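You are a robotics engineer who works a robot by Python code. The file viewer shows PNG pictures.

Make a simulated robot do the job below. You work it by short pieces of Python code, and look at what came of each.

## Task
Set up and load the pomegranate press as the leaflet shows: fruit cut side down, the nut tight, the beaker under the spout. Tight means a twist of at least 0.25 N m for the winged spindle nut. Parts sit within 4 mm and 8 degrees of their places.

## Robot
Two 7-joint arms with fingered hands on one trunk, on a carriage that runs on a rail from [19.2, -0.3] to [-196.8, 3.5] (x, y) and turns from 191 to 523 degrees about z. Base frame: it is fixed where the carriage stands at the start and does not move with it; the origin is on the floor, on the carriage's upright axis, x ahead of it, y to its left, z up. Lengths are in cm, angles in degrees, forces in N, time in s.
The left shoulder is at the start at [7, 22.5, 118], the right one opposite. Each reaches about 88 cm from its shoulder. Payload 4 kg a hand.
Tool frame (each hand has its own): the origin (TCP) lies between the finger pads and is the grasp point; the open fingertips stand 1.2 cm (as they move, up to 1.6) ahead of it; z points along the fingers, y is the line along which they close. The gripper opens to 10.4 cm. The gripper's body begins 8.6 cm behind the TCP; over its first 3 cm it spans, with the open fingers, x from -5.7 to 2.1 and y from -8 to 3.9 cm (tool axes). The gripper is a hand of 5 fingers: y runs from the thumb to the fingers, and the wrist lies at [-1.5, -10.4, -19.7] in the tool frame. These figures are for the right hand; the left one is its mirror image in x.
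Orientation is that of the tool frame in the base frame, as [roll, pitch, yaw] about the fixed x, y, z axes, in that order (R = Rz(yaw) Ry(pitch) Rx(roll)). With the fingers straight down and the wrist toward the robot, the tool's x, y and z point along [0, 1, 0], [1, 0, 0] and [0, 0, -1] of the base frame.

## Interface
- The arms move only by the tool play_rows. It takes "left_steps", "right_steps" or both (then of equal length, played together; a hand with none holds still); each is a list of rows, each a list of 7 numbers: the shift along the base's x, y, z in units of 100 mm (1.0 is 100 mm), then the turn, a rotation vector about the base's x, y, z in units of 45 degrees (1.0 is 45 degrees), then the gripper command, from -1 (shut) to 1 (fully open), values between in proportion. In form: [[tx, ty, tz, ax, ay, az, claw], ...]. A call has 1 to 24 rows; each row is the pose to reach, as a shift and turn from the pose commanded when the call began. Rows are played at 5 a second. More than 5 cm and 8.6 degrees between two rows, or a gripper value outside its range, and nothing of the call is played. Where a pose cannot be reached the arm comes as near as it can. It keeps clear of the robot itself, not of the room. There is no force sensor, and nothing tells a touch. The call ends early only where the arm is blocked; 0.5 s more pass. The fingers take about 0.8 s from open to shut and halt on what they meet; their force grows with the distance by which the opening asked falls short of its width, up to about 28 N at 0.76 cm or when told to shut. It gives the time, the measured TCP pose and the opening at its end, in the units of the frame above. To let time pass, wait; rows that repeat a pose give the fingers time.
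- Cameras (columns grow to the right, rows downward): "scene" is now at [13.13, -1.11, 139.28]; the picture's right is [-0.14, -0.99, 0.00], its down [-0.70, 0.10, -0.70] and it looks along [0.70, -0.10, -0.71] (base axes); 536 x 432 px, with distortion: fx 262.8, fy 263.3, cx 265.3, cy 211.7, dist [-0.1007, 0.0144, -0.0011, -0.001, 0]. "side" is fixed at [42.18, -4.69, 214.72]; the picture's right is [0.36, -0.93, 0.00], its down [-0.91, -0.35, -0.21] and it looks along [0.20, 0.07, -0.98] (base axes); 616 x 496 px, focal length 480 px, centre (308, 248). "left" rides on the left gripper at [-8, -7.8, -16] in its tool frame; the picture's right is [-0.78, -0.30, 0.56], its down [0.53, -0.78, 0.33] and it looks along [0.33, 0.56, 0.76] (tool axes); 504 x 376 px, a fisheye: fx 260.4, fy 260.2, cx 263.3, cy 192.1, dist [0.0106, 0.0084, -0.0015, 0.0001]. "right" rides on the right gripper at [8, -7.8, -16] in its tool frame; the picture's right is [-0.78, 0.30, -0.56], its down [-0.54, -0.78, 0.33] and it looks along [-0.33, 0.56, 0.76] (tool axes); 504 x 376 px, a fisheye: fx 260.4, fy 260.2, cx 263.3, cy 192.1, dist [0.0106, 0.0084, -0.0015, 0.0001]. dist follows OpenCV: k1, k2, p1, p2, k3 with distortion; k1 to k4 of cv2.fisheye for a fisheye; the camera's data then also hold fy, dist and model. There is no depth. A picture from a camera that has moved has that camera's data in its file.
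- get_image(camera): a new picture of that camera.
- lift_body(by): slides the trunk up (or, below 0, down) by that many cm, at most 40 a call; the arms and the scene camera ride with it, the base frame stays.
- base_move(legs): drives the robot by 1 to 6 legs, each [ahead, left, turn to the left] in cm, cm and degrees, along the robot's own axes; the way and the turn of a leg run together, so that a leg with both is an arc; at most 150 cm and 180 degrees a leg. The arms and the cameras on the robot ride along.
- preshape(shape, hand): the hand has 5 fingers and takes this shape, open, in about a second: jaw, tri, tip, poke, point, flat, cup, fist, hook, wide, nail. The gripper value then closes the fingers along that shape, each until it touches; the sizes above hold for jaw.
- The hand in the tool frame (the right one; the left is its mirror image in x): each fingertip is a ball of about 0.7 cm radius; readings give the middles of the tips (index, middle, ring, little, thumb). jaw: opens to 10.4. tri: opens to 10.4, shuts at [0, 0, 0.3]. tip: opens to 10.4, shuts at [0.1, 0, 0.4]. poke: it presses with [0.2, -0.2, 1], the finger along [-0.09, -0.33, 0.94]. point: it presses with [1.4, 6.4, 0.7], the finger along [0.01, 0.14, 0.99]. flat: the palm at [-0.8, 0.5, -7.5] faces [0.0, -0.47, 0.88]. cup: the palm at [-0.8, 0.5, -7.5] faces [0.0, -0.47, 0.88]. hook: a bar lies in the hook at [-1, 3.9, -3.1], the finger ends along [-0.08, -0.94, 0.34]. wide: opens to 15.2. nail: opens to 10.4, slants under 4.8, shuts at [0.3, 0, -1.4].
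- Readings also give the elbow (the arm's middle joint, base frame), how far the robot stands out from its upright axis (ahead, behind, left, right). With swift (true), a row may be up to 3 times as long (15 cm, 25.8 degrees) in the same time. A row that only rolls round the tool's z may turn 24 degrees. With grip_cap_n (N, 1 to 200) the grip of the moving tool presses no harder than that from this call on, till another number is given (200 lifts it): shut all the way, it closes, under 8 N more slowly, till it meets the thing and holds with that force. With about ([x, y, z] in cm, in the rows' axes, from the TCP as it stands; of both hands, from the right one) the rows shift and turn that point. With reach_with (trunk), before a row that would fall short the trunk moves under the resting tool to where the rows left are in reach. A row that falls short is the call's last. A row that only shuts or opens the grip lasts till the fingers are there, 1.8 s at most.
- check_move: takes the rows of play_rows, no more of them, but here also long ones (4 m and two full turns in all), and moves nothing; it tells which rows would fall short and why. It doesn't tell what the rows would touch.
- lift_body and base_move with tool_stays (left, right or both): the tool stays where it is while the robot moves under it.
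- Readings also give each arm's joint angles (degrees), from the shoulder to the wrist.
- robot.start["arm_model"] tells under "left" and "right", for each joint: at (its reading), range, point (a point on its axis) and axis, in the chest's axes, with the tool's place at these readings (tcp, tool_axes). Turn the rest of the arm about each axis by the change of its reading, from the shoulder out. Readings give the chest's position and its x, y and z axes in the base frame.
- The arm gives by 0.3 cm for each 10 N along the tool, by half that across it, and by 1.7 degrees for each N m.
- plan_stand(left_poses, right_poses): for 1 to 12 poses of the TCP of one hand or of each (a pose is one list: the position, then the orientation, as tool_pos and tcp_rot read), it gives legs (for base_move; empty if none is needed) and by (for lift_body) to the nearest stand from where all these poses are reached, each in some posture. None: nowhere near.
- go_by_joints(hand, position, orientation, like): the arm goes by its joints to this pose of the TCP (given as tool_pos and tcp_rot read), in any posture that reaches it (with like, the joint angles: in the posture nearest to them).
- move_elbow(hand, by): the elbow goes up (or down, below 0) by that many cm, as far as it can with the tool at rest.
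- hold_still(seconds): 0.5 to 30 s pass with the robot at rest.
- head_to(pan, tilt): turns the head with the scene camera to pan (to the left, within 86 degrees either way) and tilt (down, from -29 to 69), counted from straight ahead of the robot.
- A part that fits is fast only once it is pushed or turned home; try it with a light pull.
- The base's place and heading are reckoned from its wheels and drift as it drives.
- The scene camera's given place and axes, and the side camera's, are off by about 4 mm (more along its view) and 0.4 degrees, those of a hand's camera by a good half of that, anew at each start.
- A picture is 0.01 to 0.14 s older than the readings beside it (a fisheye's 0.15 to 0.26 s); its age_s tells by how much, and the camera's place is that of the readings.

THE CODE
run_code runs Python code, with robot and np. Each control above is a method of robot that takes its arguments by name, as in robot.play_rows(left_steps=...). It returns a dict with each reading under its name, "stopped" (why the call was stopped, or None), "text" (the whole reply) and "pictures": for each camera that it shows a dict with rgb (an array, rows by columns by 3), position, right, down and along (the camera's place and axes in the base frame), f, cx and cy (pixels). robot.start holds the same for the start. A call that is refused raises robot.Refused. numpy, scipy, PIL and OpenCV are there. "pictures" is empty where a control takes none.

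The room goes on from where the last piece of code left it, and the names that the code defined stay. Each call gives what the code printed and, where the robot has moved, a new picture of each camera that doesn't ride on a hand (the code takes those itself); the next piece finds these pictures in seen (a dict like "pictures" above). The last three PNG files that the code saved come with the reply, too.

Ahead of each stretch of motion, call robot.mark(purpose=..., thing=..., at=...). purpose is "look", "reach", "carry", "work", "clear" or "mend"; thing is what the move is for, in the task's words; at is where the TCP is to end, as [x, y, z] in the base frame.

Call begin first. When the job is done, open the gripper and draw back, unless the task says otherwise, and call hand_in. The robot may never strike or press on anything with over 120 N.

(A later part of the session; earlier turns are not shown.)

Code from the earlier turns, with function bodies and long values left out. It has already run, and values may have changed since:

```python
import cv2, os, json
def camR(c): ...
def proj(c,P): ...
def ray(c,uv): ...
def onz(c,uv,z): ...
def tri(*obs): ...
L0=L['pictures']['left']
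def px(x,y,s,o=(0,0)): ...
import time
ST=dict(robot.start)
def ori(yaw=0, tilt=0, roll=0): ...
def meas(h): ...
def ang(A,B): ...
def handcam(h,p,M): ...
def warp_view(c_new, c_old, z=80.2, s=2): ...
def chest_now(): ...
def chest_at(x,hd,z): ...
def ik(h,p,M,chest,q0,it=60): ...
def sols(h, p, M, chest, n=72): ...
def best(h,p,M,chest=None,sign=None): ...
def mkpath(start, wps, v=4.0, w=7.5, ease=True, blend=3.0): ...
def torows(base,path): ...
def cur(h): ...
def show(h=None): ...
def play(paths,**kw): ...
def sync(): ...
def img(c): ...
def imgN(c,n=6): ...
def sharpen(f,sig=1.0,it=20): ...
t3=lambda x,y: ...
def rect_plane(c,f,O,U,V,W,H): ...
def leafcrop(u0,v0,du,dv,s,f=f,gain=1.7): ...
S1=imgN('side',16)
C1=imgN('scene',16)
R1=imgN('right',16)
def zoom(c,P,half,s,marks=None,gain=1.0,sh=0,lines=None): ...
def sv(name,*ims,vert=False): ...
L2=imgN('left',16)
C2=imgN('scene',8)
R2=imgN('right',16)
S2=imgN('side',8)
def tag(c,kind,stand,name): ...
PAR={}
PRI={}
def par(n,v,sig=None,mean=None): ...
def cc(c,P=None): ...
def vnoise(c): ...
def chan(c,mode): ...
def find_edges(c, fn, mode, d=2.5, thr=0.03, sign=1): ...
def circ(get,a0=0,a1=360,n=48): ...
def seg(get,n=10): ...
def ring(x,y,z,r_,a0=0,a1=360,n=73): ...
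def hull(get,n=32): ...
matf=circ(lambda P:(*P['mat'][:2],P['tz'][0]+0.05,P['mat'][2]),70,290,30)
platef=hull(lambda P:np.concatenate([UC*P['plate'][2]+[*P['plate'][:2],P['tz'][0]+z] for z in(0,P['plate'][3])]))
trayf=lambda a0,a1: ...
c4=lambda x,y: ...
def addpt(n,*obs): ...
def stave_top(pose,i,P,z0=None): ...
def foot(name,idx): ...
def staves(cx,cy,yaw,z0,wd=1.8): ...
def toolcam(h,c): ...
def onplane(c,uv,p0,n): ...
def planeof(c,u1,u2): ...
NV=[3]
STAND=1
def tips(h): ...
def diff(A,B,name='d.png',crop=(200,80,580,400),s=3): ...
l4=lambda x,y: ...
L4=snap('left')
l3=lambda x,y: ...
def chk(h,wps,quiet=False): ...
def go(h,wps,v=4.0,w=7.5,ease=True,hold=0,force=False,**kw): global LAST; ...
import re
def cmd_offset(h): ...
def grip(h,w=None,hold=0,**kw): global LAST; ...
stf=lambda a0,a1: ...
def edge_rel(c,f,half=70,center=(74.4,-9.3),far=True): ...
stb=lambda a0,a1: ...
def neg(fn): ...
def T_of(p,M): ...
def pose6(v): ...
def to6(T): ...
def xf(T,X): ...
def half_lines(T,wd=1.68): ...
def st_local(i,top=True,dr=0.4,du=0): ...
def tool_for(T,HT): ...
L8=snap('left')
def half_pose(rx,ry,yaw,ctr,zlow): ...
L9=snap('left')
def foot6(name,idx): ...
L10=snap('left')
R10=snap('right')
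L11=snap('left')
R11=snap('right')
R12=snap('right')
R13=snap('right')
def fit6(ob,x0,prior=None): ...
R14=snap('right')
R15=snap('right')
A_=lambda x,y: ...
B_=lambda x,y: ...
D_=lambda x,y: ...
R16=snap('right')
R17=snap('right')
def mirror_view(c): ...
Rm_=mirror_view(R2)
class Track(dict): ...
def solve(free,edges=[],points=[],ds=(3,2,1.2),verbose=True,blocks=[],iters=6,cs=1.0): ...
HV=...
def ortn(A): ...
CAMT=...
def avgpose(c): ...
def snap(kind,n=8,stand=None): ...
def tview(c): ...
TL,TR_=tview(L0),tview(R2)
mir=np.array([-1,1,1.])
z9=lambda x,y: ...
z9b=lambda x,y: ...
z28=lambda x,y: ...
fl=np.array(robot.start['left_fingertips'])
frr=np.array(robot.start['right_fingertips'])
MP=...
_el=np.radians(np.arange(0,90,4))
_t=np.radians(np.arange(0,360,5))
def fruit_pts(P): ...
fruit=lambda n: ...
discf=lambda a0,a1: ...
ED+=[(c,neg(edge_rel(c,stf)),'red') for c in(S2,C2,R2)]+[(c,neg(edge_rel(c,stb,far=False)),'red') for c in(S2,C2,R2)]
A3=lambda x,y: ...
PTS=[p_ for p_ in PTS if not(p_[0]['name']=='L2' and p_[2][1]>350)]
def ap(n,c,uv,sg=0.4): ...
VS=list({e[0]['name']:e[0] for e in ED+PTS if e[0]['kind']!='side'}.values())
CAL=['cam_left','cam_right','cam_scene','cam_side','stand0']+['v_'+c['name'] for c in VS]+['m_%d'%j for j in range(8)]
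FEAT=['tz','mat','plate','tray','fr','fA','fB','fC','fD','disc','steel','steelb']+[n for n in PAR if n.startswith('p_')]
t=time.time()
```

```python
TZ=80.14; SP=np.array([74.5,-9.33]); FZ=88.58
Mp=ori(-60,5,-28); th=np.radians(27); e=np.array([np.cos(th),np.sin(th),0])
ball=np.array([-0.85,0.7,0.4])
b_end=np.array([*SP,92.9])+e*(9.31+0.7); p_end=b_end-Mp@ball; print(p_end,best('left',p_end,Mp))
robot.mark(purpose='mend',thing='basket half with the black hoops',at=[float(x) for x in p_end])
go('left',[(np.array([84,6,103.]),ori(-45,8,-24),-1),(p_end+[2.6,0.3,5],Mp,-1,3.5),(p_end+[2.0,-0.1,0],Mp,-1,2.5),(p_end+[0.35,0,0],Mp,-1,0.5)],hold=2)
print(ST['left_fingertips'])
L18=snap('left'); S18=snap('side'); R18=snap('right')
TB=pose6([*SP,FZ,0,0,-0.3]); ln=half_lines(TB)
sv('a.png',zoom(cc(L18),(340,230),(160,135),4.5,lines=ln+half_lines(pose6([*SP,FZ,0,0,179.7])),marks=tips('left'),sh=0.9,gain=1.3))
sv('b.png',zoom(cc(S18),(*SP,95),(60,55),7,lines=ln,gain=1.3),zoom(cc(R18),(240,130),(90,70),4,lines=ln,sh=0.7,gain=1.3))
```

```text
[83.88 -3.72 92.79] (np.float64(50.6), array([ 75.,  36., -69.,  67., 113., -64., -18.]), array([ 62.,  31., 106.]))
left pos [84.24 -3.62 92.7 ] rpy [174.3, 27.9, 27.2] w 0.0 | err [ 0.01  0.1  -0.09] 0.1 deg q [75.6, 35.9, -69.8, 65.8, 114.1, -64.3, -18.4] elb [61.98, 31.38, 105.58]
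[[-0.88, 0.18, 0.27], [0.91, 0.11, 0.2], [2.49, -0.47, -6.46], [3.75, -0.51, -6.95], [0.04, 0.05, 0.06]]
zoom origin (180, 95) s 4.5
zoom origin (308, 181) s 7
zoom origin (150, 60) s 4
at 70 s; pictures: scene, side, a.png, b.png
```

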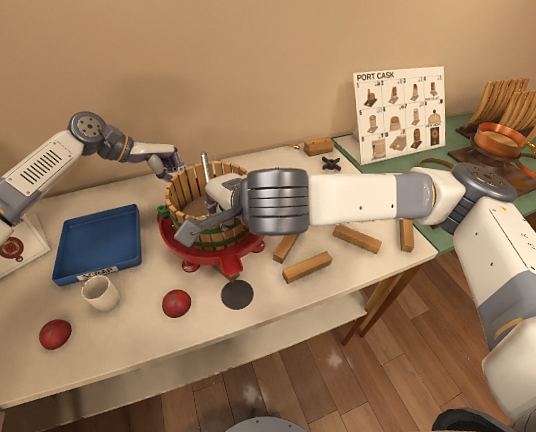

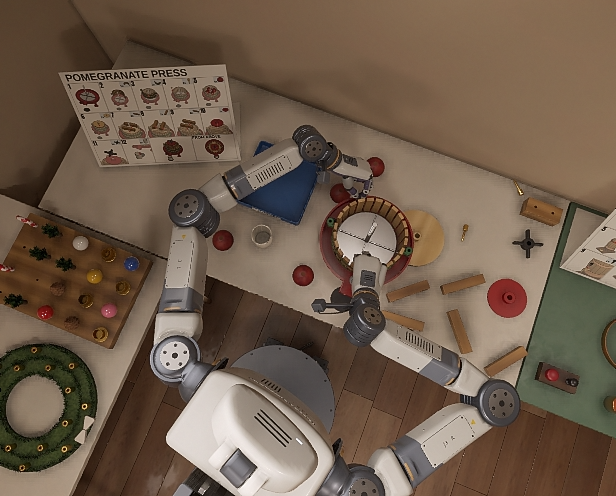

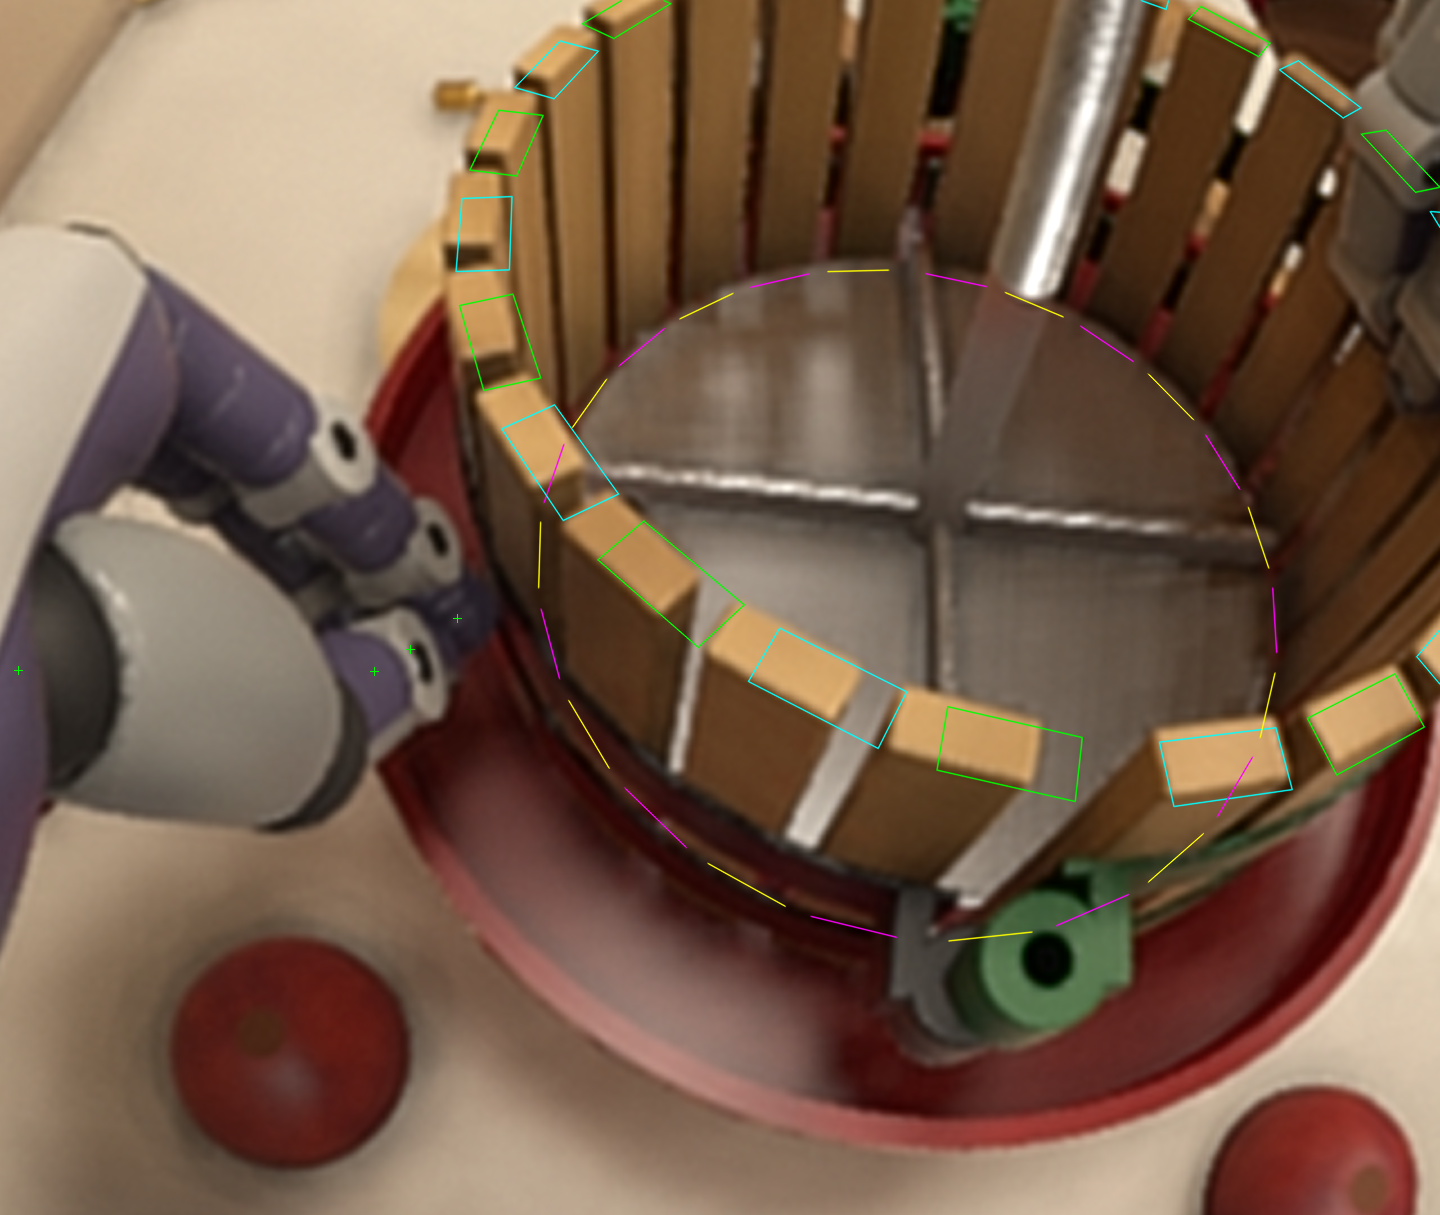

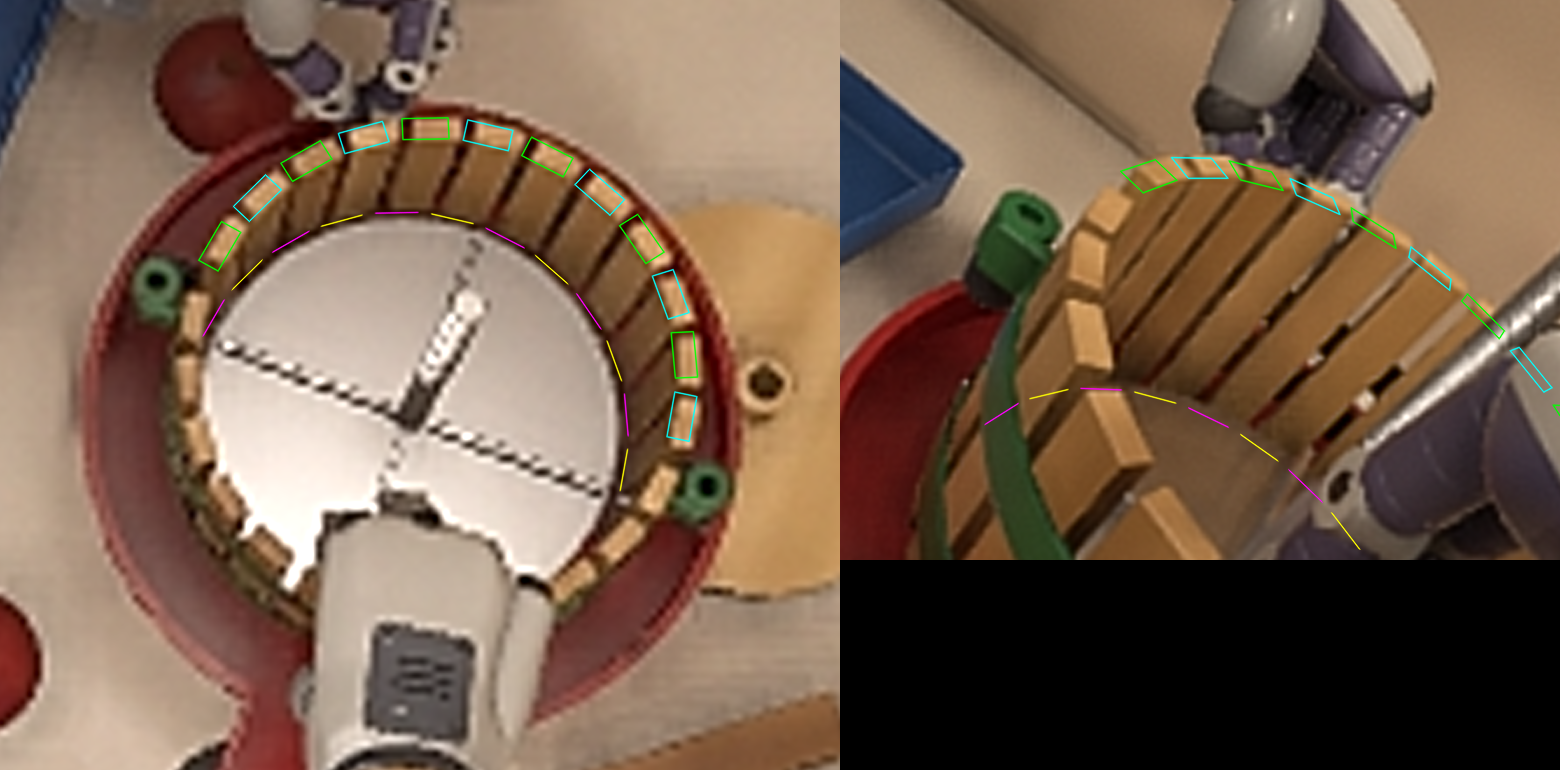

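```python
p,M,g=cur('left')
go('left',[(p+[-0.5,-0.02,0],M,-1,0.25)],hold=2); print(ST['left_fingertips'])
L19=snap('left'); S19=snap('side'); R19=snap('right')
lug=[ring(SP[0]+0.055*s_,SP[1]+10.7*s_,z,r_) for s_ in(1,-1) for z,r_ in((FZ+6.9,0.9),(FZ+5.4,0.9),(FZ+3.9,0.9),(FZ+6.9,0.35))]
sv('a.png',zoom(cc(L19),(370,230),(130,135),4.5,lines=ln+half_lines(pose6([*SP,FZ,0,0,179.7])),sh=0.9,gain=1.3),zoom(cc(L19),(SP[0],SP[1]+10.7,94),(30,30),9,sh=0.9,gain=2.2))
sv('b.png',zoom(cc(S19),(*SP,95),(60,55),7,lines=ln,gain=1.3),zoom(cc(R19),(SP[0],SP[1]+10.7,94),(35,35),9,lines=lug,sh=0.7,gain=2))
```

```text
left pos [83.98 -3.64 92.85] rpy [174.2, 27.8, 27.5] w 0.0 | err [0.25 0.1  0.06] 0.3 deg q [75.5, 36.6, -69.7, 67.3, 113.7, -63.8, -17.4] elb [62.01, 31.62, 105.61]
[[-0.83, 0.11, 0.22], [0.87, 0.1, 0.31], [2.49, -0.47, -6.46], [3.75, -0.51, -6.95], [0.04, 0.05, 0.06]]
zoom origin (240, 95) s 4.5
zoom origin (371, 286) s 9
zoom origin (308, 181) s 7
zoom origin (153, 89) s 9
at 71 s; pictures: scene, side, a.png, b.png
```

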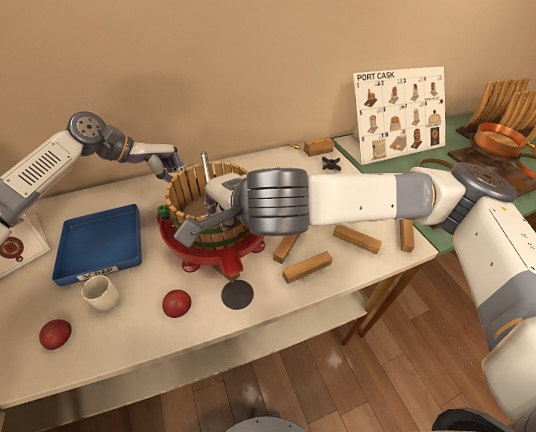

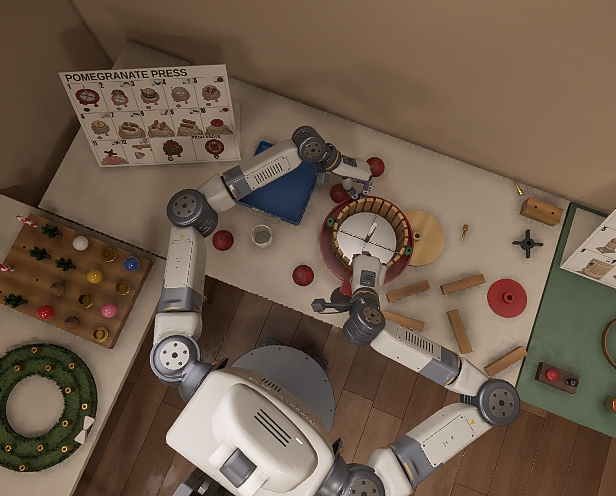

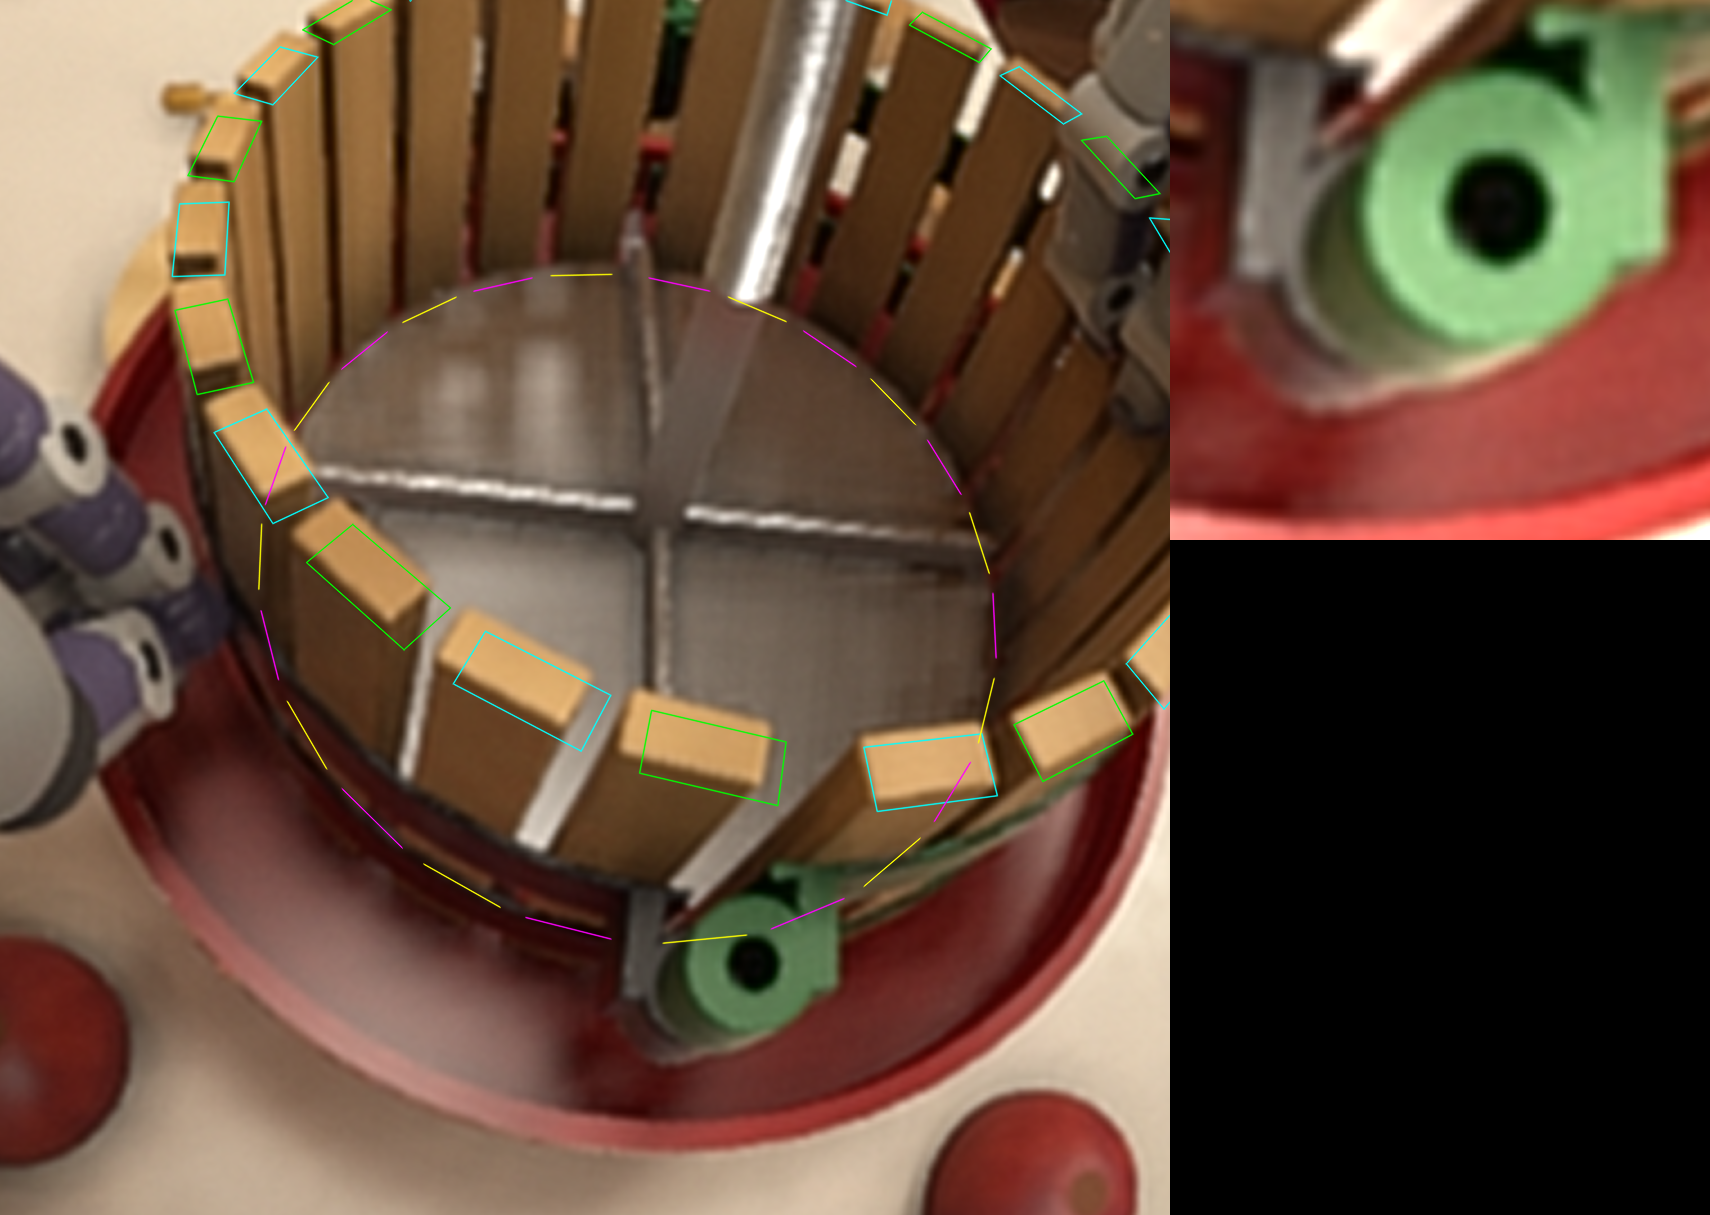

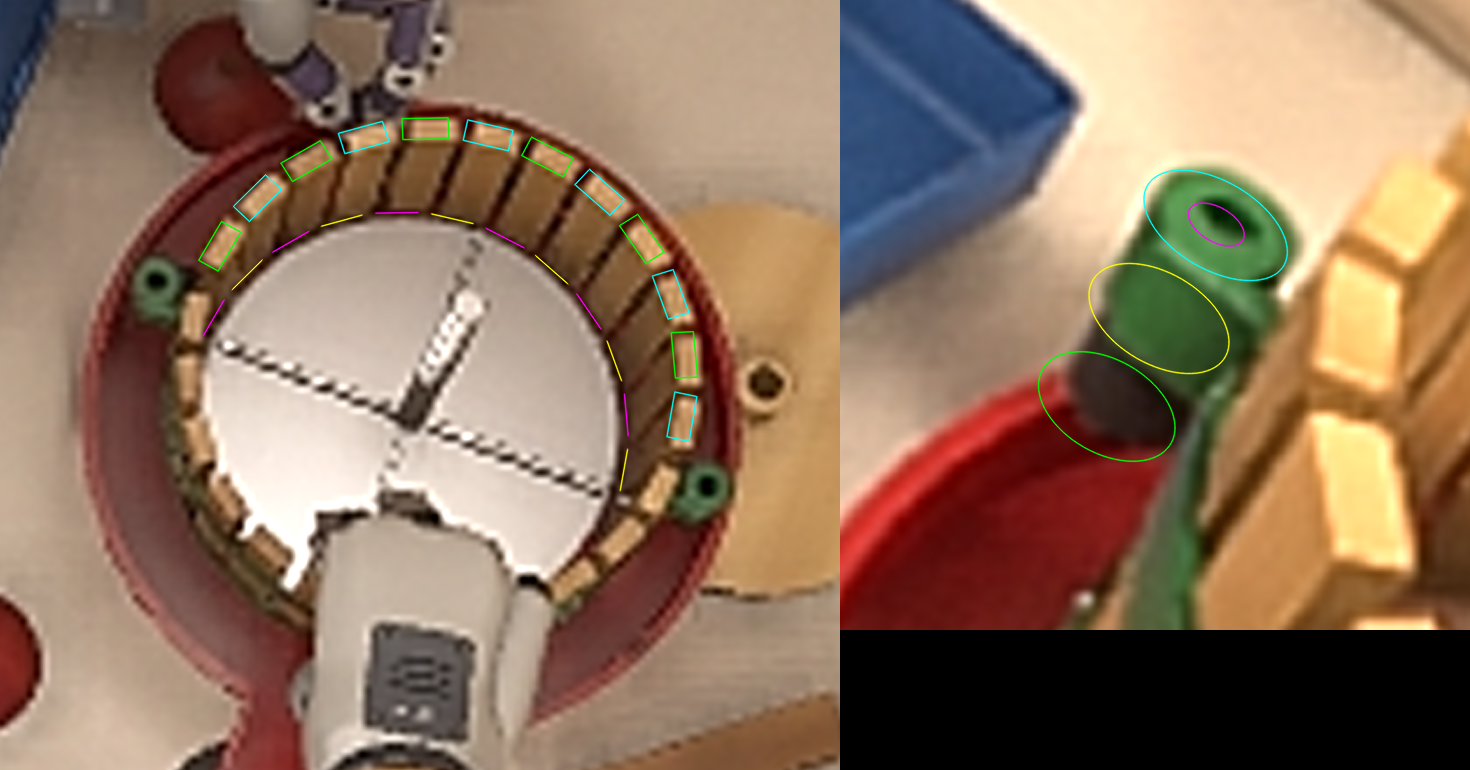

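```python
par('wd',[1.7],[0.2]); par('fz',[FZ],[0.1]); par('B3',[74.6,-9.45,-1.5]); par('G3',[74.5,-9.36,179.7])
PRI['hd']=(PAR['hd'].copy(),np.array([.2,.1,.2,.2]))
def top_edges(name,idx,which):
    def fn(P,k):
        cx,cy,yw=P[name]; Ri,t,H,pit=P['hd']; wd=P['wd'][0]; X=[];O=[];Tn=[]
        for i in idx:
            a_=np.radians(yw+(i-5.5)*pit); e=np.array([np.cos(a_),np.sin(a_),0]); u=np.array([-e[1],e[0],0]); c0=np.array([cx,cy,P['fz'][0]+H])+e*(Ri+t/2)
            for ch_ in which:
                if ch_ in'io':
                    s_=1 if ch_=='o' else -1
                    for v in(-.45,0,.45): x=c0+s_*e*t/2+u*v; X.append(x);O.append(x+.1*s_*e);Tn.append(x+.1*u)
                else:
                    s_=1 if ch_=='+' else -1
                    for v in(-.12,.12): x=c0+s_*u*wd/2+e*v; X.append(x);O.append(x+.1*s_*u);Tn.append(x+.1*e)
        return np.array(X),np.array(O),np.array(Tn)
    return fn
eds=[(L19,top_edges('B3',range(4,12),'io+-'),'wood'),(L19,top_edges('G3',[0,1,10,9],'io+-'),'wood'),(R19,top_edges('G3',range(0,5),'io+-'),'rgb'),(S19,top_edges('B3',range(12),'o+-'),'wood')]
eds+=[(L19,fruit('fB'),'red',1.0),(L19,trayf(45,140),'red',0.6),(R19,fruit('fC'),'red',1.0)]
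par('lg',[10.7,0.88,6.9,0.34],[.3,.2,.3,.1])
def lugc(name,s_,ri,zi,a0=0,a1=360,dz=0):
    def get(P):
        cx,cy,yw=P[name]; a_=np.radians(yw+90*s_); return cx+P['lg'][0]*np.cos(a_),cy+P['lg'][0]*np.sin(a_),P['fz'][0]+P['lg'][2]+dz,P['lg'][ri]
    return circ(get,a0,a1,16)
eds+=[(L19,neg(lugc('G3',-1,3,2)),'green',0.3),(L19,lugc('G3',-1,1,2,0,120),'green',0.3),(R19,lugc('G3',-1,1,2,-60,100),'green',0.3),(S19,neg(lugc('G3',1,3,2)),'bright',0.5),(S19,neg(lugc('G3',-1,3,2)),'bright',0.5)]
solve(['B3','G3','hd','wd','fz','lg','v_'+L19['name'],'v_'+R19['name']],eds,[],ds=(4,2.5,1.5))
def lugpos(name,s_): cx,cy,yw=PAR[name]; a_=np.radians(yw+90*s_); return np.array([cx+PAR['lg'][0]*np.cos(a_),cy+PAR['lg'][0]*np.sin(a_)])
print('left lugs',lugpos('B3',1),lugpos('G3',-1),'right lugs',lugpos('B3',-1),lugpos('G3',1))
fz=PAR['fz'][0]; ln=staves(*PAR['B3'],fz,PAR['wd'][0])[::2]+staves(*PAR['G3'],fz,PAR['wd'][0])[::2]
lg=[ring(*lugpos('G3',-1),fz+PAR['lg'][2],PAR['lg'][1]),ring(*lugpos('G3',-1),fz+PAR['lg'][2]-1.5,PAR['lg'][1]),ring(*lugpos('B3',1),fz+PAR['lg'][2]-1.55,PAR['lg'][1]),ring(*lugpos('G3',-1),fz+PAR['lg'][2],PAR['lg'][3])]
sv('a.png',zoom(cc(L19),(370,200),(130,110),4.5,lines=ln,sh=0.9,gain=1.3),zoom(cc(L19),(SP[0],SP[1]+10.7,94),(30,30),9,sh=0.9,gain=2.2,lines=lg))
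```

```text
B3 [74.42 -9.45 -1.66] +- [0.02 0.02 0.09]
G3 [ 74.45  -9.38 179.63] +- [0.02 0.02 0.09]
hd [ 8.52  0.81  9.44 14.73] +- [0.01 0.01 0.09 0.02]
wd [1.76] +- [0.01]
fz [88.62] +- [0.09]
lg [10.67  0.93  6.96  0.31] +- [0.02 0.01 0.09 0.  ]
edges Le53:79/0.15 Le53:31/0.24 Ri55:50/0.14 Si54:84/0.24 Le53:24/0.63 Le53:29/0.51 Ri55:24/0.62 Le53:16/0.09 Le53:16/0.11 Ri55:16/0.39 Si54:16/0.24 Si54:16/0.12
left lugs [74.73  1.22] [74.52  1.29] right lugs [ 74.11 -20.11] [ 74.38 -20.05]
zoom origin (240, 90) s 4.5
zoom origin (369, 286) s 9
at 71 s; pictures: a.png
```

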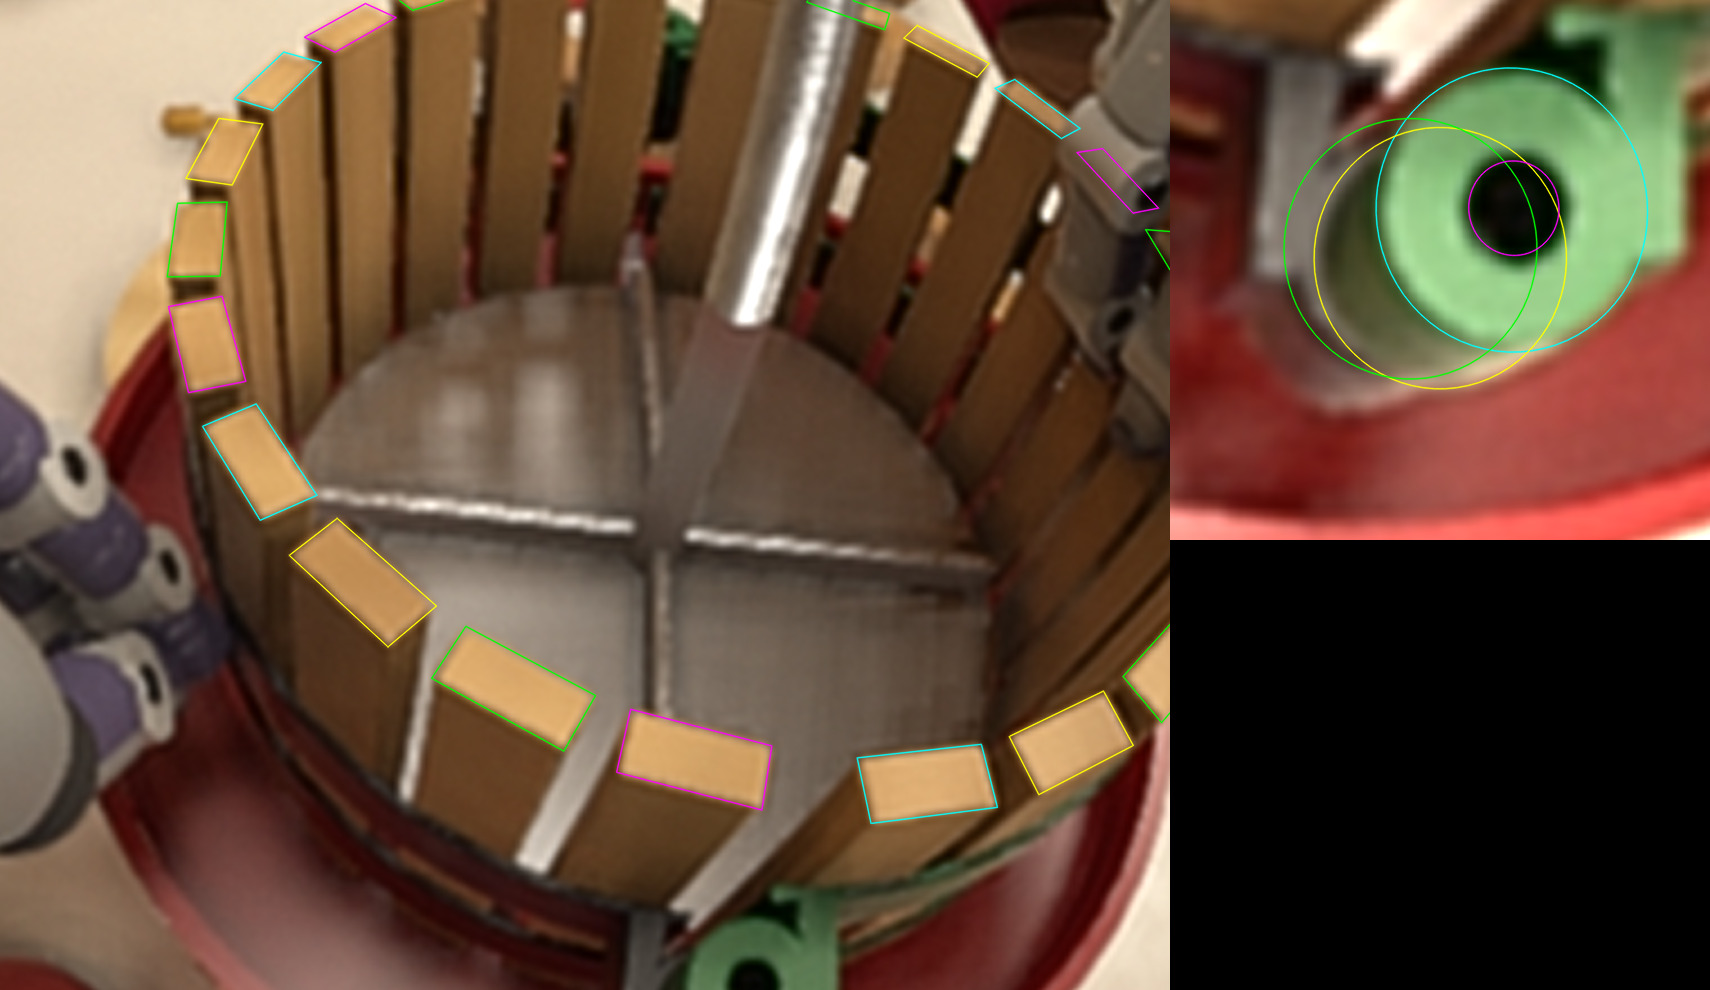

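```python
p,M,g=cur('left'); tg=np.array([-np.sin(th),np.cos(th),0])
go('left',[(p+tg*0.32-e*0.04,M,-1,0.15)],hold=2); print(ST['left_fingertips'])
L20=snap('left'); S20=snap('side'); R20=snap('right')
def fit_halves(Lc,Sc,Rc=None):
    eds=[(Lc,top_edges('B3',range(4,12),'io+-'),'wood'),(Lc,top_edges('G3',[0,1,10,9],'io+-'),'wood'),(Sc,top_edges('B3',range(12),'o+-'),'wood'),(Lc,fruit('fB'),'red',1.0),(Lc,trayf(45,140),'red',0.6)]
    solve(['B3','G3','v_'+Lc['name']],eds,[],ds=(3,1.5))
    print('left lugs',lugpos('B3',1),lugpos('G3',-1),'right lugs',lugpos('B3',-1),lugpos('G3',1))
fit_halves(L20,S20)
sv('a.png',zoom(cc(L19),(400,316),(30,30),9,sh=0.9,gain=2.2),zoom(cc(L20),(SP[0],SP[1]+10.7,94),(30,30),9,sh=0.9,gain=2.2),zoom(cc(R20),(SP[0],SP[1]+10.7,94),(30,30),9,sh=0.7,gain=2))
```

```text
left pos [83.78 -3.26 92.79] rpy [174.2, 27.8, 27.5] w 0.0 | err [ 0.23  0.21 -0.  ] 0.3 deg q [75.3, 37.1, -69.6, 67.9, 113.6, -63.8, -17.3] elb [61.76, 32.02, 105.5]
[[-0.9, -0.02, 0.27], [0.85, 0.17, 0.17], [2.49, -0.47, -6.46], [3.75, -0.51, -6.95], [-0.05, -0.01, -0.03]]
B3 [74.23 -9.38 -1.18] +- [0.02 0.02 0.09]
G3 [ 74.48  -9.34 179.51] +- [0.03 0.02 0.15]
edges Le56:79/0.25 Le56:31/0.24 Si57:83/0.23 Le56:24/0.53 Le56:29/0.48
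left lugs [74.45  1.29] [74.57  1.33] right lugs [ 74.01 -20.05] [ 74.38 -20.01]
zoom origin (370, 286) s 9
zoom origin (367, 281) s 9
zoom origin (161, 95) s 9
at 73 s; pictures: scene, side, a.png
```

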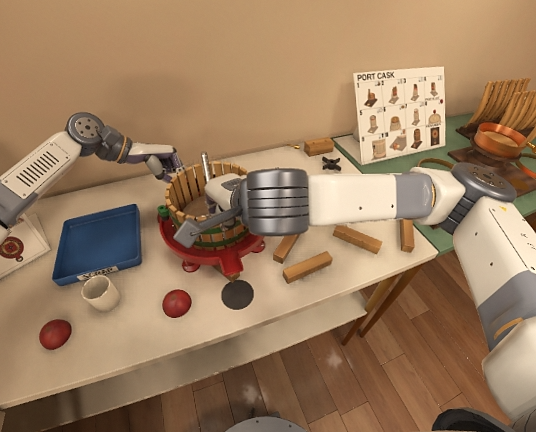

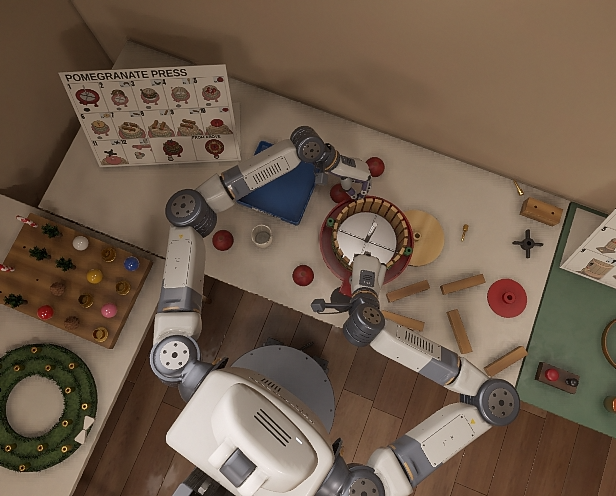

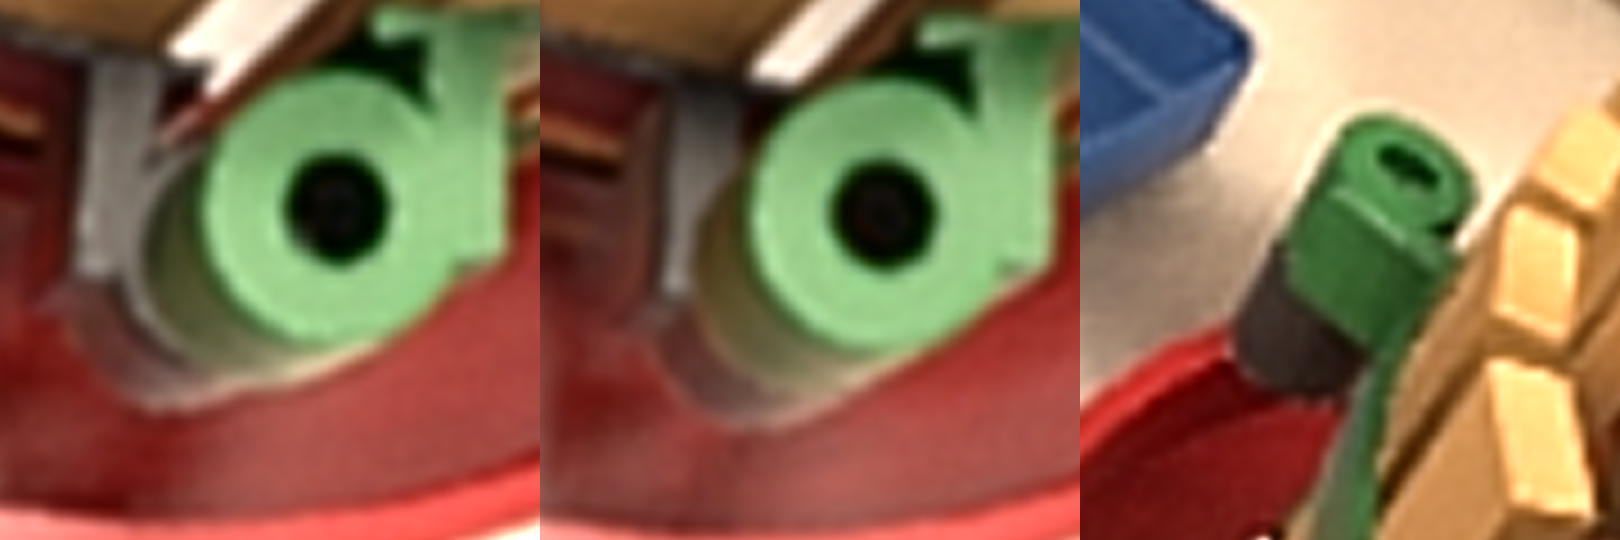

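```python
S1z=dict(S1)
sv('a.png',zoom(cc(R11),(89.5,-34.8,80.7),(28,28),14,sh=0.7,gain=1.3),zoom(cc(R13),(89.5,-34.8,80.7),(28,28),14,sh=0.7,gain=1.3))
sv('b.png',zoom(cc(S1),(105,-48,81),(30,22),12,gain=1.3),zoom(cc(R2),(105,-48,81),(30,24),12,sh=0.7,gain=1.3))
sv('c.png',zoom(cc(C2),(105,-48,81),(28,20),12,gain=1.2),zoom(cc(R10),(60,45),(45,40),8,sh=0.7,gain=1.5))
```

```text
zoom origin (214, 309) s 14
zoom origin (175, 283) s 14
zoom origin (492, 176) s 12
zoom origin (214, 81) s 12
zoom origin (273, 128) s 12
zoom origin (15, 5) s 8
at 73 s; pictures: a.png, b.png, c.png
```

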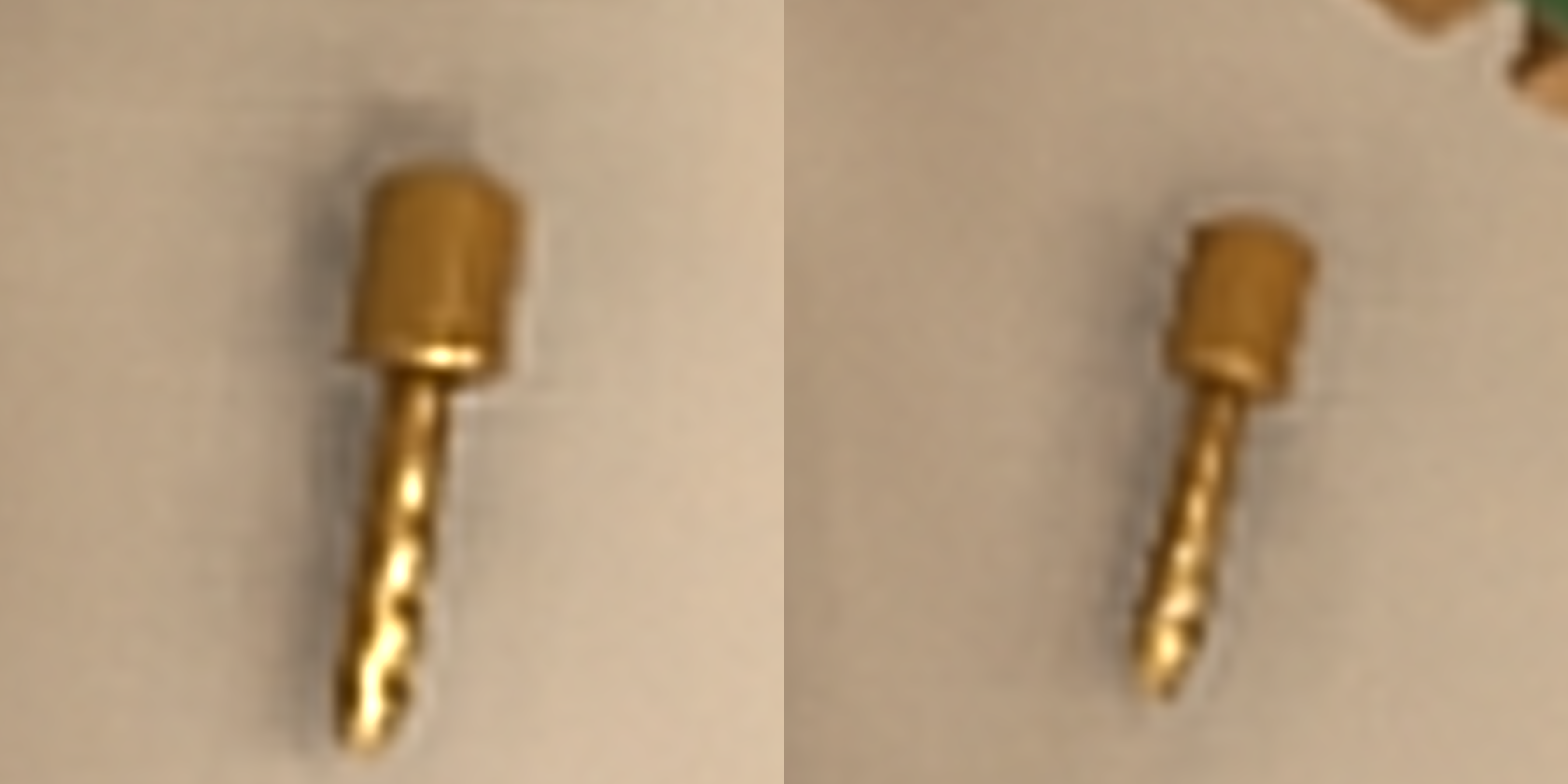

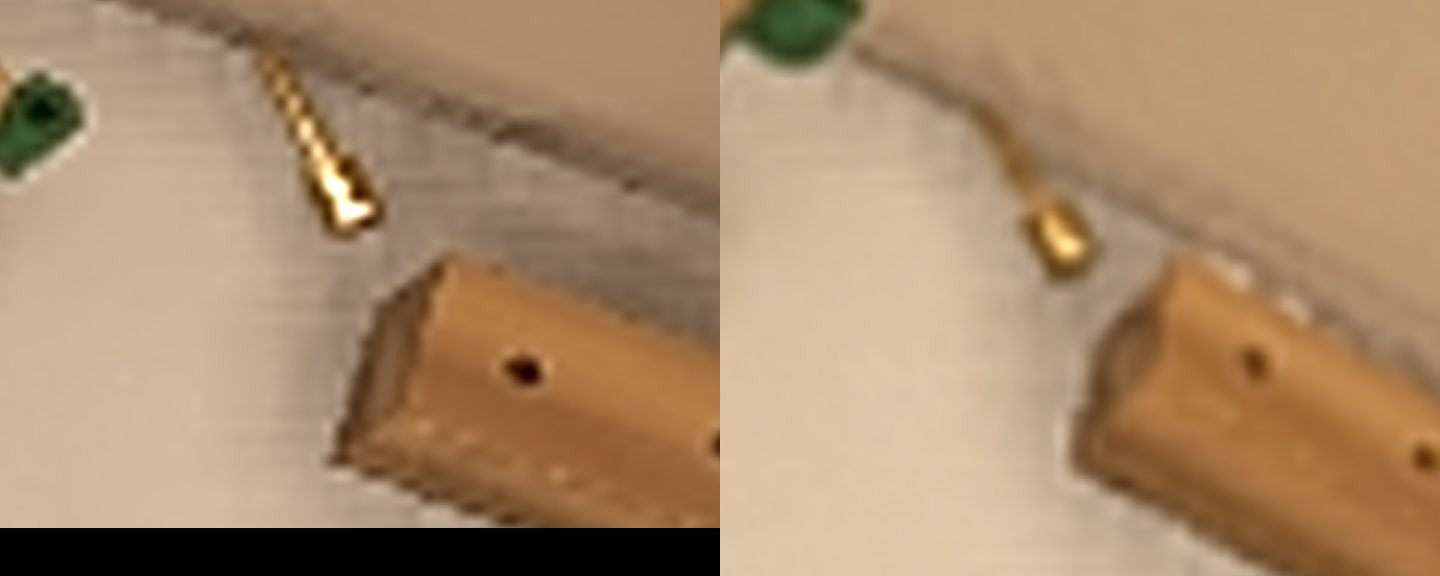

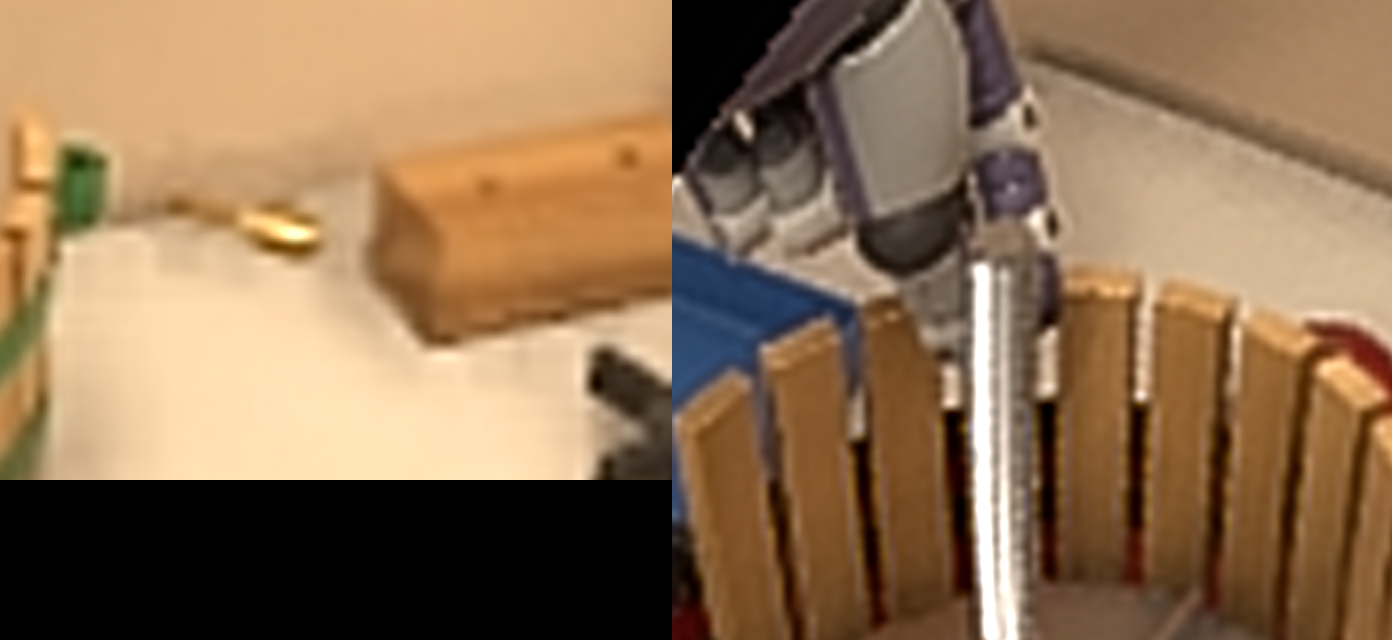

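```python
par('pd',[0.62,1.7,0.28,3.2],[.1,.3,.05,.3])   # head r, head len, shaft r, shaft len
def udir(az,el): az,el=np.radians([az,el]); return np.array([np.cos(el)*np.cos(az),np.cos(el)*np.sin(az),np.sin(el)])
def cyl_sides(get,n=5,s0=0.15,s1=0.85):
    def fn(P,k):
        A,B,r_=get(P); u=(B-A)/np.linalg.norm(B-A); C=A+np.linspace(s0,s1,n)[:,None]*(B-A); m=np.cross(C-k['position'],u); m/=np.linalg.norm(m,axis=1,keepdims=True)
        X=np.concatenate([C+r_*m,C-r_*m]); m2=np.concatenate([m,-m]); return X,X+.1*m2,X+.1*u
    return fn
def pin_geo(P,n):
    v=P[n]; u=udir(v[3],v[4]) if len(v)==5 and not n.startswith('pv') else np.array([v[3]/57.3,v[4]/57.3,-1])/np.linalg.norm([v[3]/57.3,v[4]/57.3,1]); rh,lh,rs,ls=P['pd']; return v[:3],u,rh,lh,rs,ls
def pin_head(n):
    def get(P): c,u,rh,lh,rs,ls=pin_geo(P,n); return c-u*lh/2,c+u*lh/2,rh
    return cyl_sides(get)
def pin_shaft(n,s0=0.1,s1=0.8):
    def get(P): c,u,rh,lh,rs,ls=pin_geo(P,n); return c+u*lh/2,c+u*(lh/2+ls),rs
    return cyl_sides(get,7,s0,s1)
def pin_pt(n,a_,b_=0):
    def f(P): c,u,rh,lh,rs,ls=pin_geo(P,n); return c+u*(a_*lh/2+b_*ls)
    return f
def pin_lines(n):
    c,u,rh,lh,rs,ls=pin_geo(PAR,n); e1=np.cross(u,[0.3,0.2,1] if abs(u[2])<0.9 else [1,0,0]); e1/=np.linalg.norm(e1); e2=np.cross(u,e1); t=np.linspace(0,2*np.pi,25)[:,None]; cr=np.cos(t)*e1+np.sin(t)*e2
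    return [c-u*lh/2+rh*cr,c+u*lh/2+rh*cr,c+u*(lh/2+ls-0.35)+rs*cr,np.array([c-u*lh/2,c+u*(lh/2+ls)])]
par('pin1',[90.5,-34.8,TZ+0.7,180,-6],[1,1,0.08,30,1]); par('pin2',[106.4,-46.6,TZ+0.7,42,-6],[1,1,0.08,30,1])
pts=[(R11,pin_pt('pin1',-1),px(445,192,14,(214,309))),(R11,pin_pt('pin1',1),px(425,365,14,(214,309))),(R11,pin_pt('pin1',1,1),px(362,753,14,(214,309))),
     (R13,pin_pt('pin1',-1),px(1255-784,237,14,(175,283))),(R13,pin_pt('pin1',1),px(1226-784,375,14,(175,283))),(R13,pin_pt('pin1',1,1),px(1155-784,697,14,(175,283))),
     (S1,pin_pt('pin2',0),px(345,198,12,(492,176))),(S1,pin_pt('pin2',1,1),px(260,48,12,(492,176))),(R2,pin_pt('pin2',0),px(1061-720,240,12,(214,81))),(R2,pin_pt('pin2',1,1),px(980-720,106,12,(214,81))),(C2,pin_pt('pin2',0),px(278,231,12,(273,128))),(C2,pin_pt('pin2',1,1),px(168,203,12,(273,128)))]
solve(['pin1','pin2','pd'],[],pts,verbose=False)
solve(['pin1','pin2','pd'],[(c,f_('pin1'),'blue_neg',0.3) for c in() for f_ in()]+[(c,f_('pin1'),'nb',0.3) for c in() for f_ in()],pts,verbose=False)
def chan(c,mode):
    key='ch_'+mode
    if key not in c:
        f=c['f32']+4; s_=f.sum(2); m=f.mean()
        c[key]={'rgb':lambda:f/m,'red':lambda:((f[...,0]-f[...,1])/m)[...,None],'dark':lambda:(-s_/s_.mean())[...,None],'bright':lambda:(s_/s_.mean())[...,None],'nb':lambda:(-f[...,2]/m)[...,None],
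                'wood':lambda:((f[...,0]-f[...,2])/m)[...,None],'green':lambda:((f[...,1]-f[...,0])/m)[...,None],'blue':lambda:((f[...,2]-f[...,0])/m)[...,None]}[mode]()
    return c[key]
solve(['pin1','pin2','pd'],[(c,f_('pin1'),'nb',0.3) for c in(R11,R13) for f_ in(pin_head,pin_shaft)],pts,ds=(1.5,1))
print('holder rear-left top',tri((cc(S1),px(447,256,12,(492,176))),(cc(R2),px(1180-720,257,12,(214,81))),(cc(C2),px(374,166,12,(273,128)))))
print('holder front-left foot',tri((cc(S1),px(331,460,12,(492,176))),(cc(R2),px(1070-720,465,12,(214,81))),(cc(C2),px(428,350,12,(273,128)))))
print('wall',[onz(cc(R12),px(*q,4,(70,90)),TZ) for q in[(260,0),(400,85),(560,195),(780,345)]],[onz(cc(R13),px(*q,4,(70,90)),TZ) for q in[(0,35),(440,325)]])
```

```text
pin1 [ 90.66 -35.15  80.53 186.57  -6.67] +- [0.03 0.03 0.06 0.59 0.92]
pin2 [106.55 -47.    80.85  40.1   -5.67] +- [0.1  0.09 0.07 1.93 0.95]
pd [0.68 1.55 0.35 3.49] +- [0.01 0.05 0.01 0.05]
edges Ri26:10/0.29 Ri26:14/0.12 Ri30:10/0.26 Ri30:14/0.30
points Ri26:0.6 Ri26:0.1 Ri26:0.2 Ri30:0.3 Ri30:0.4 Ri30:0.1 S1:0.3 S1:0.1 R2:0.1 R2:0.8 C2:1.0 C2:0.3
holder rear-left top (array([104.65, -48.8 ,  83.77]), array([0.29, 0.36, 0.46]))
holder front-left foot (array([100.48, -48.82,  79.85]), array([0.29, 0.29, 0.28]))
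wall [array([110.1 ,  -9.8 ,  80.14]), array([110.3 , -15.24,  80.14]), array([110.07, -21.57,  80.14]), array([109.9 , -30.68,  80.14])] [array([110.52,   1.54,  80.14]), array([110.21, -23.15,  80.14])]
at 73 s; pictures: none, as the robot has not moved
```

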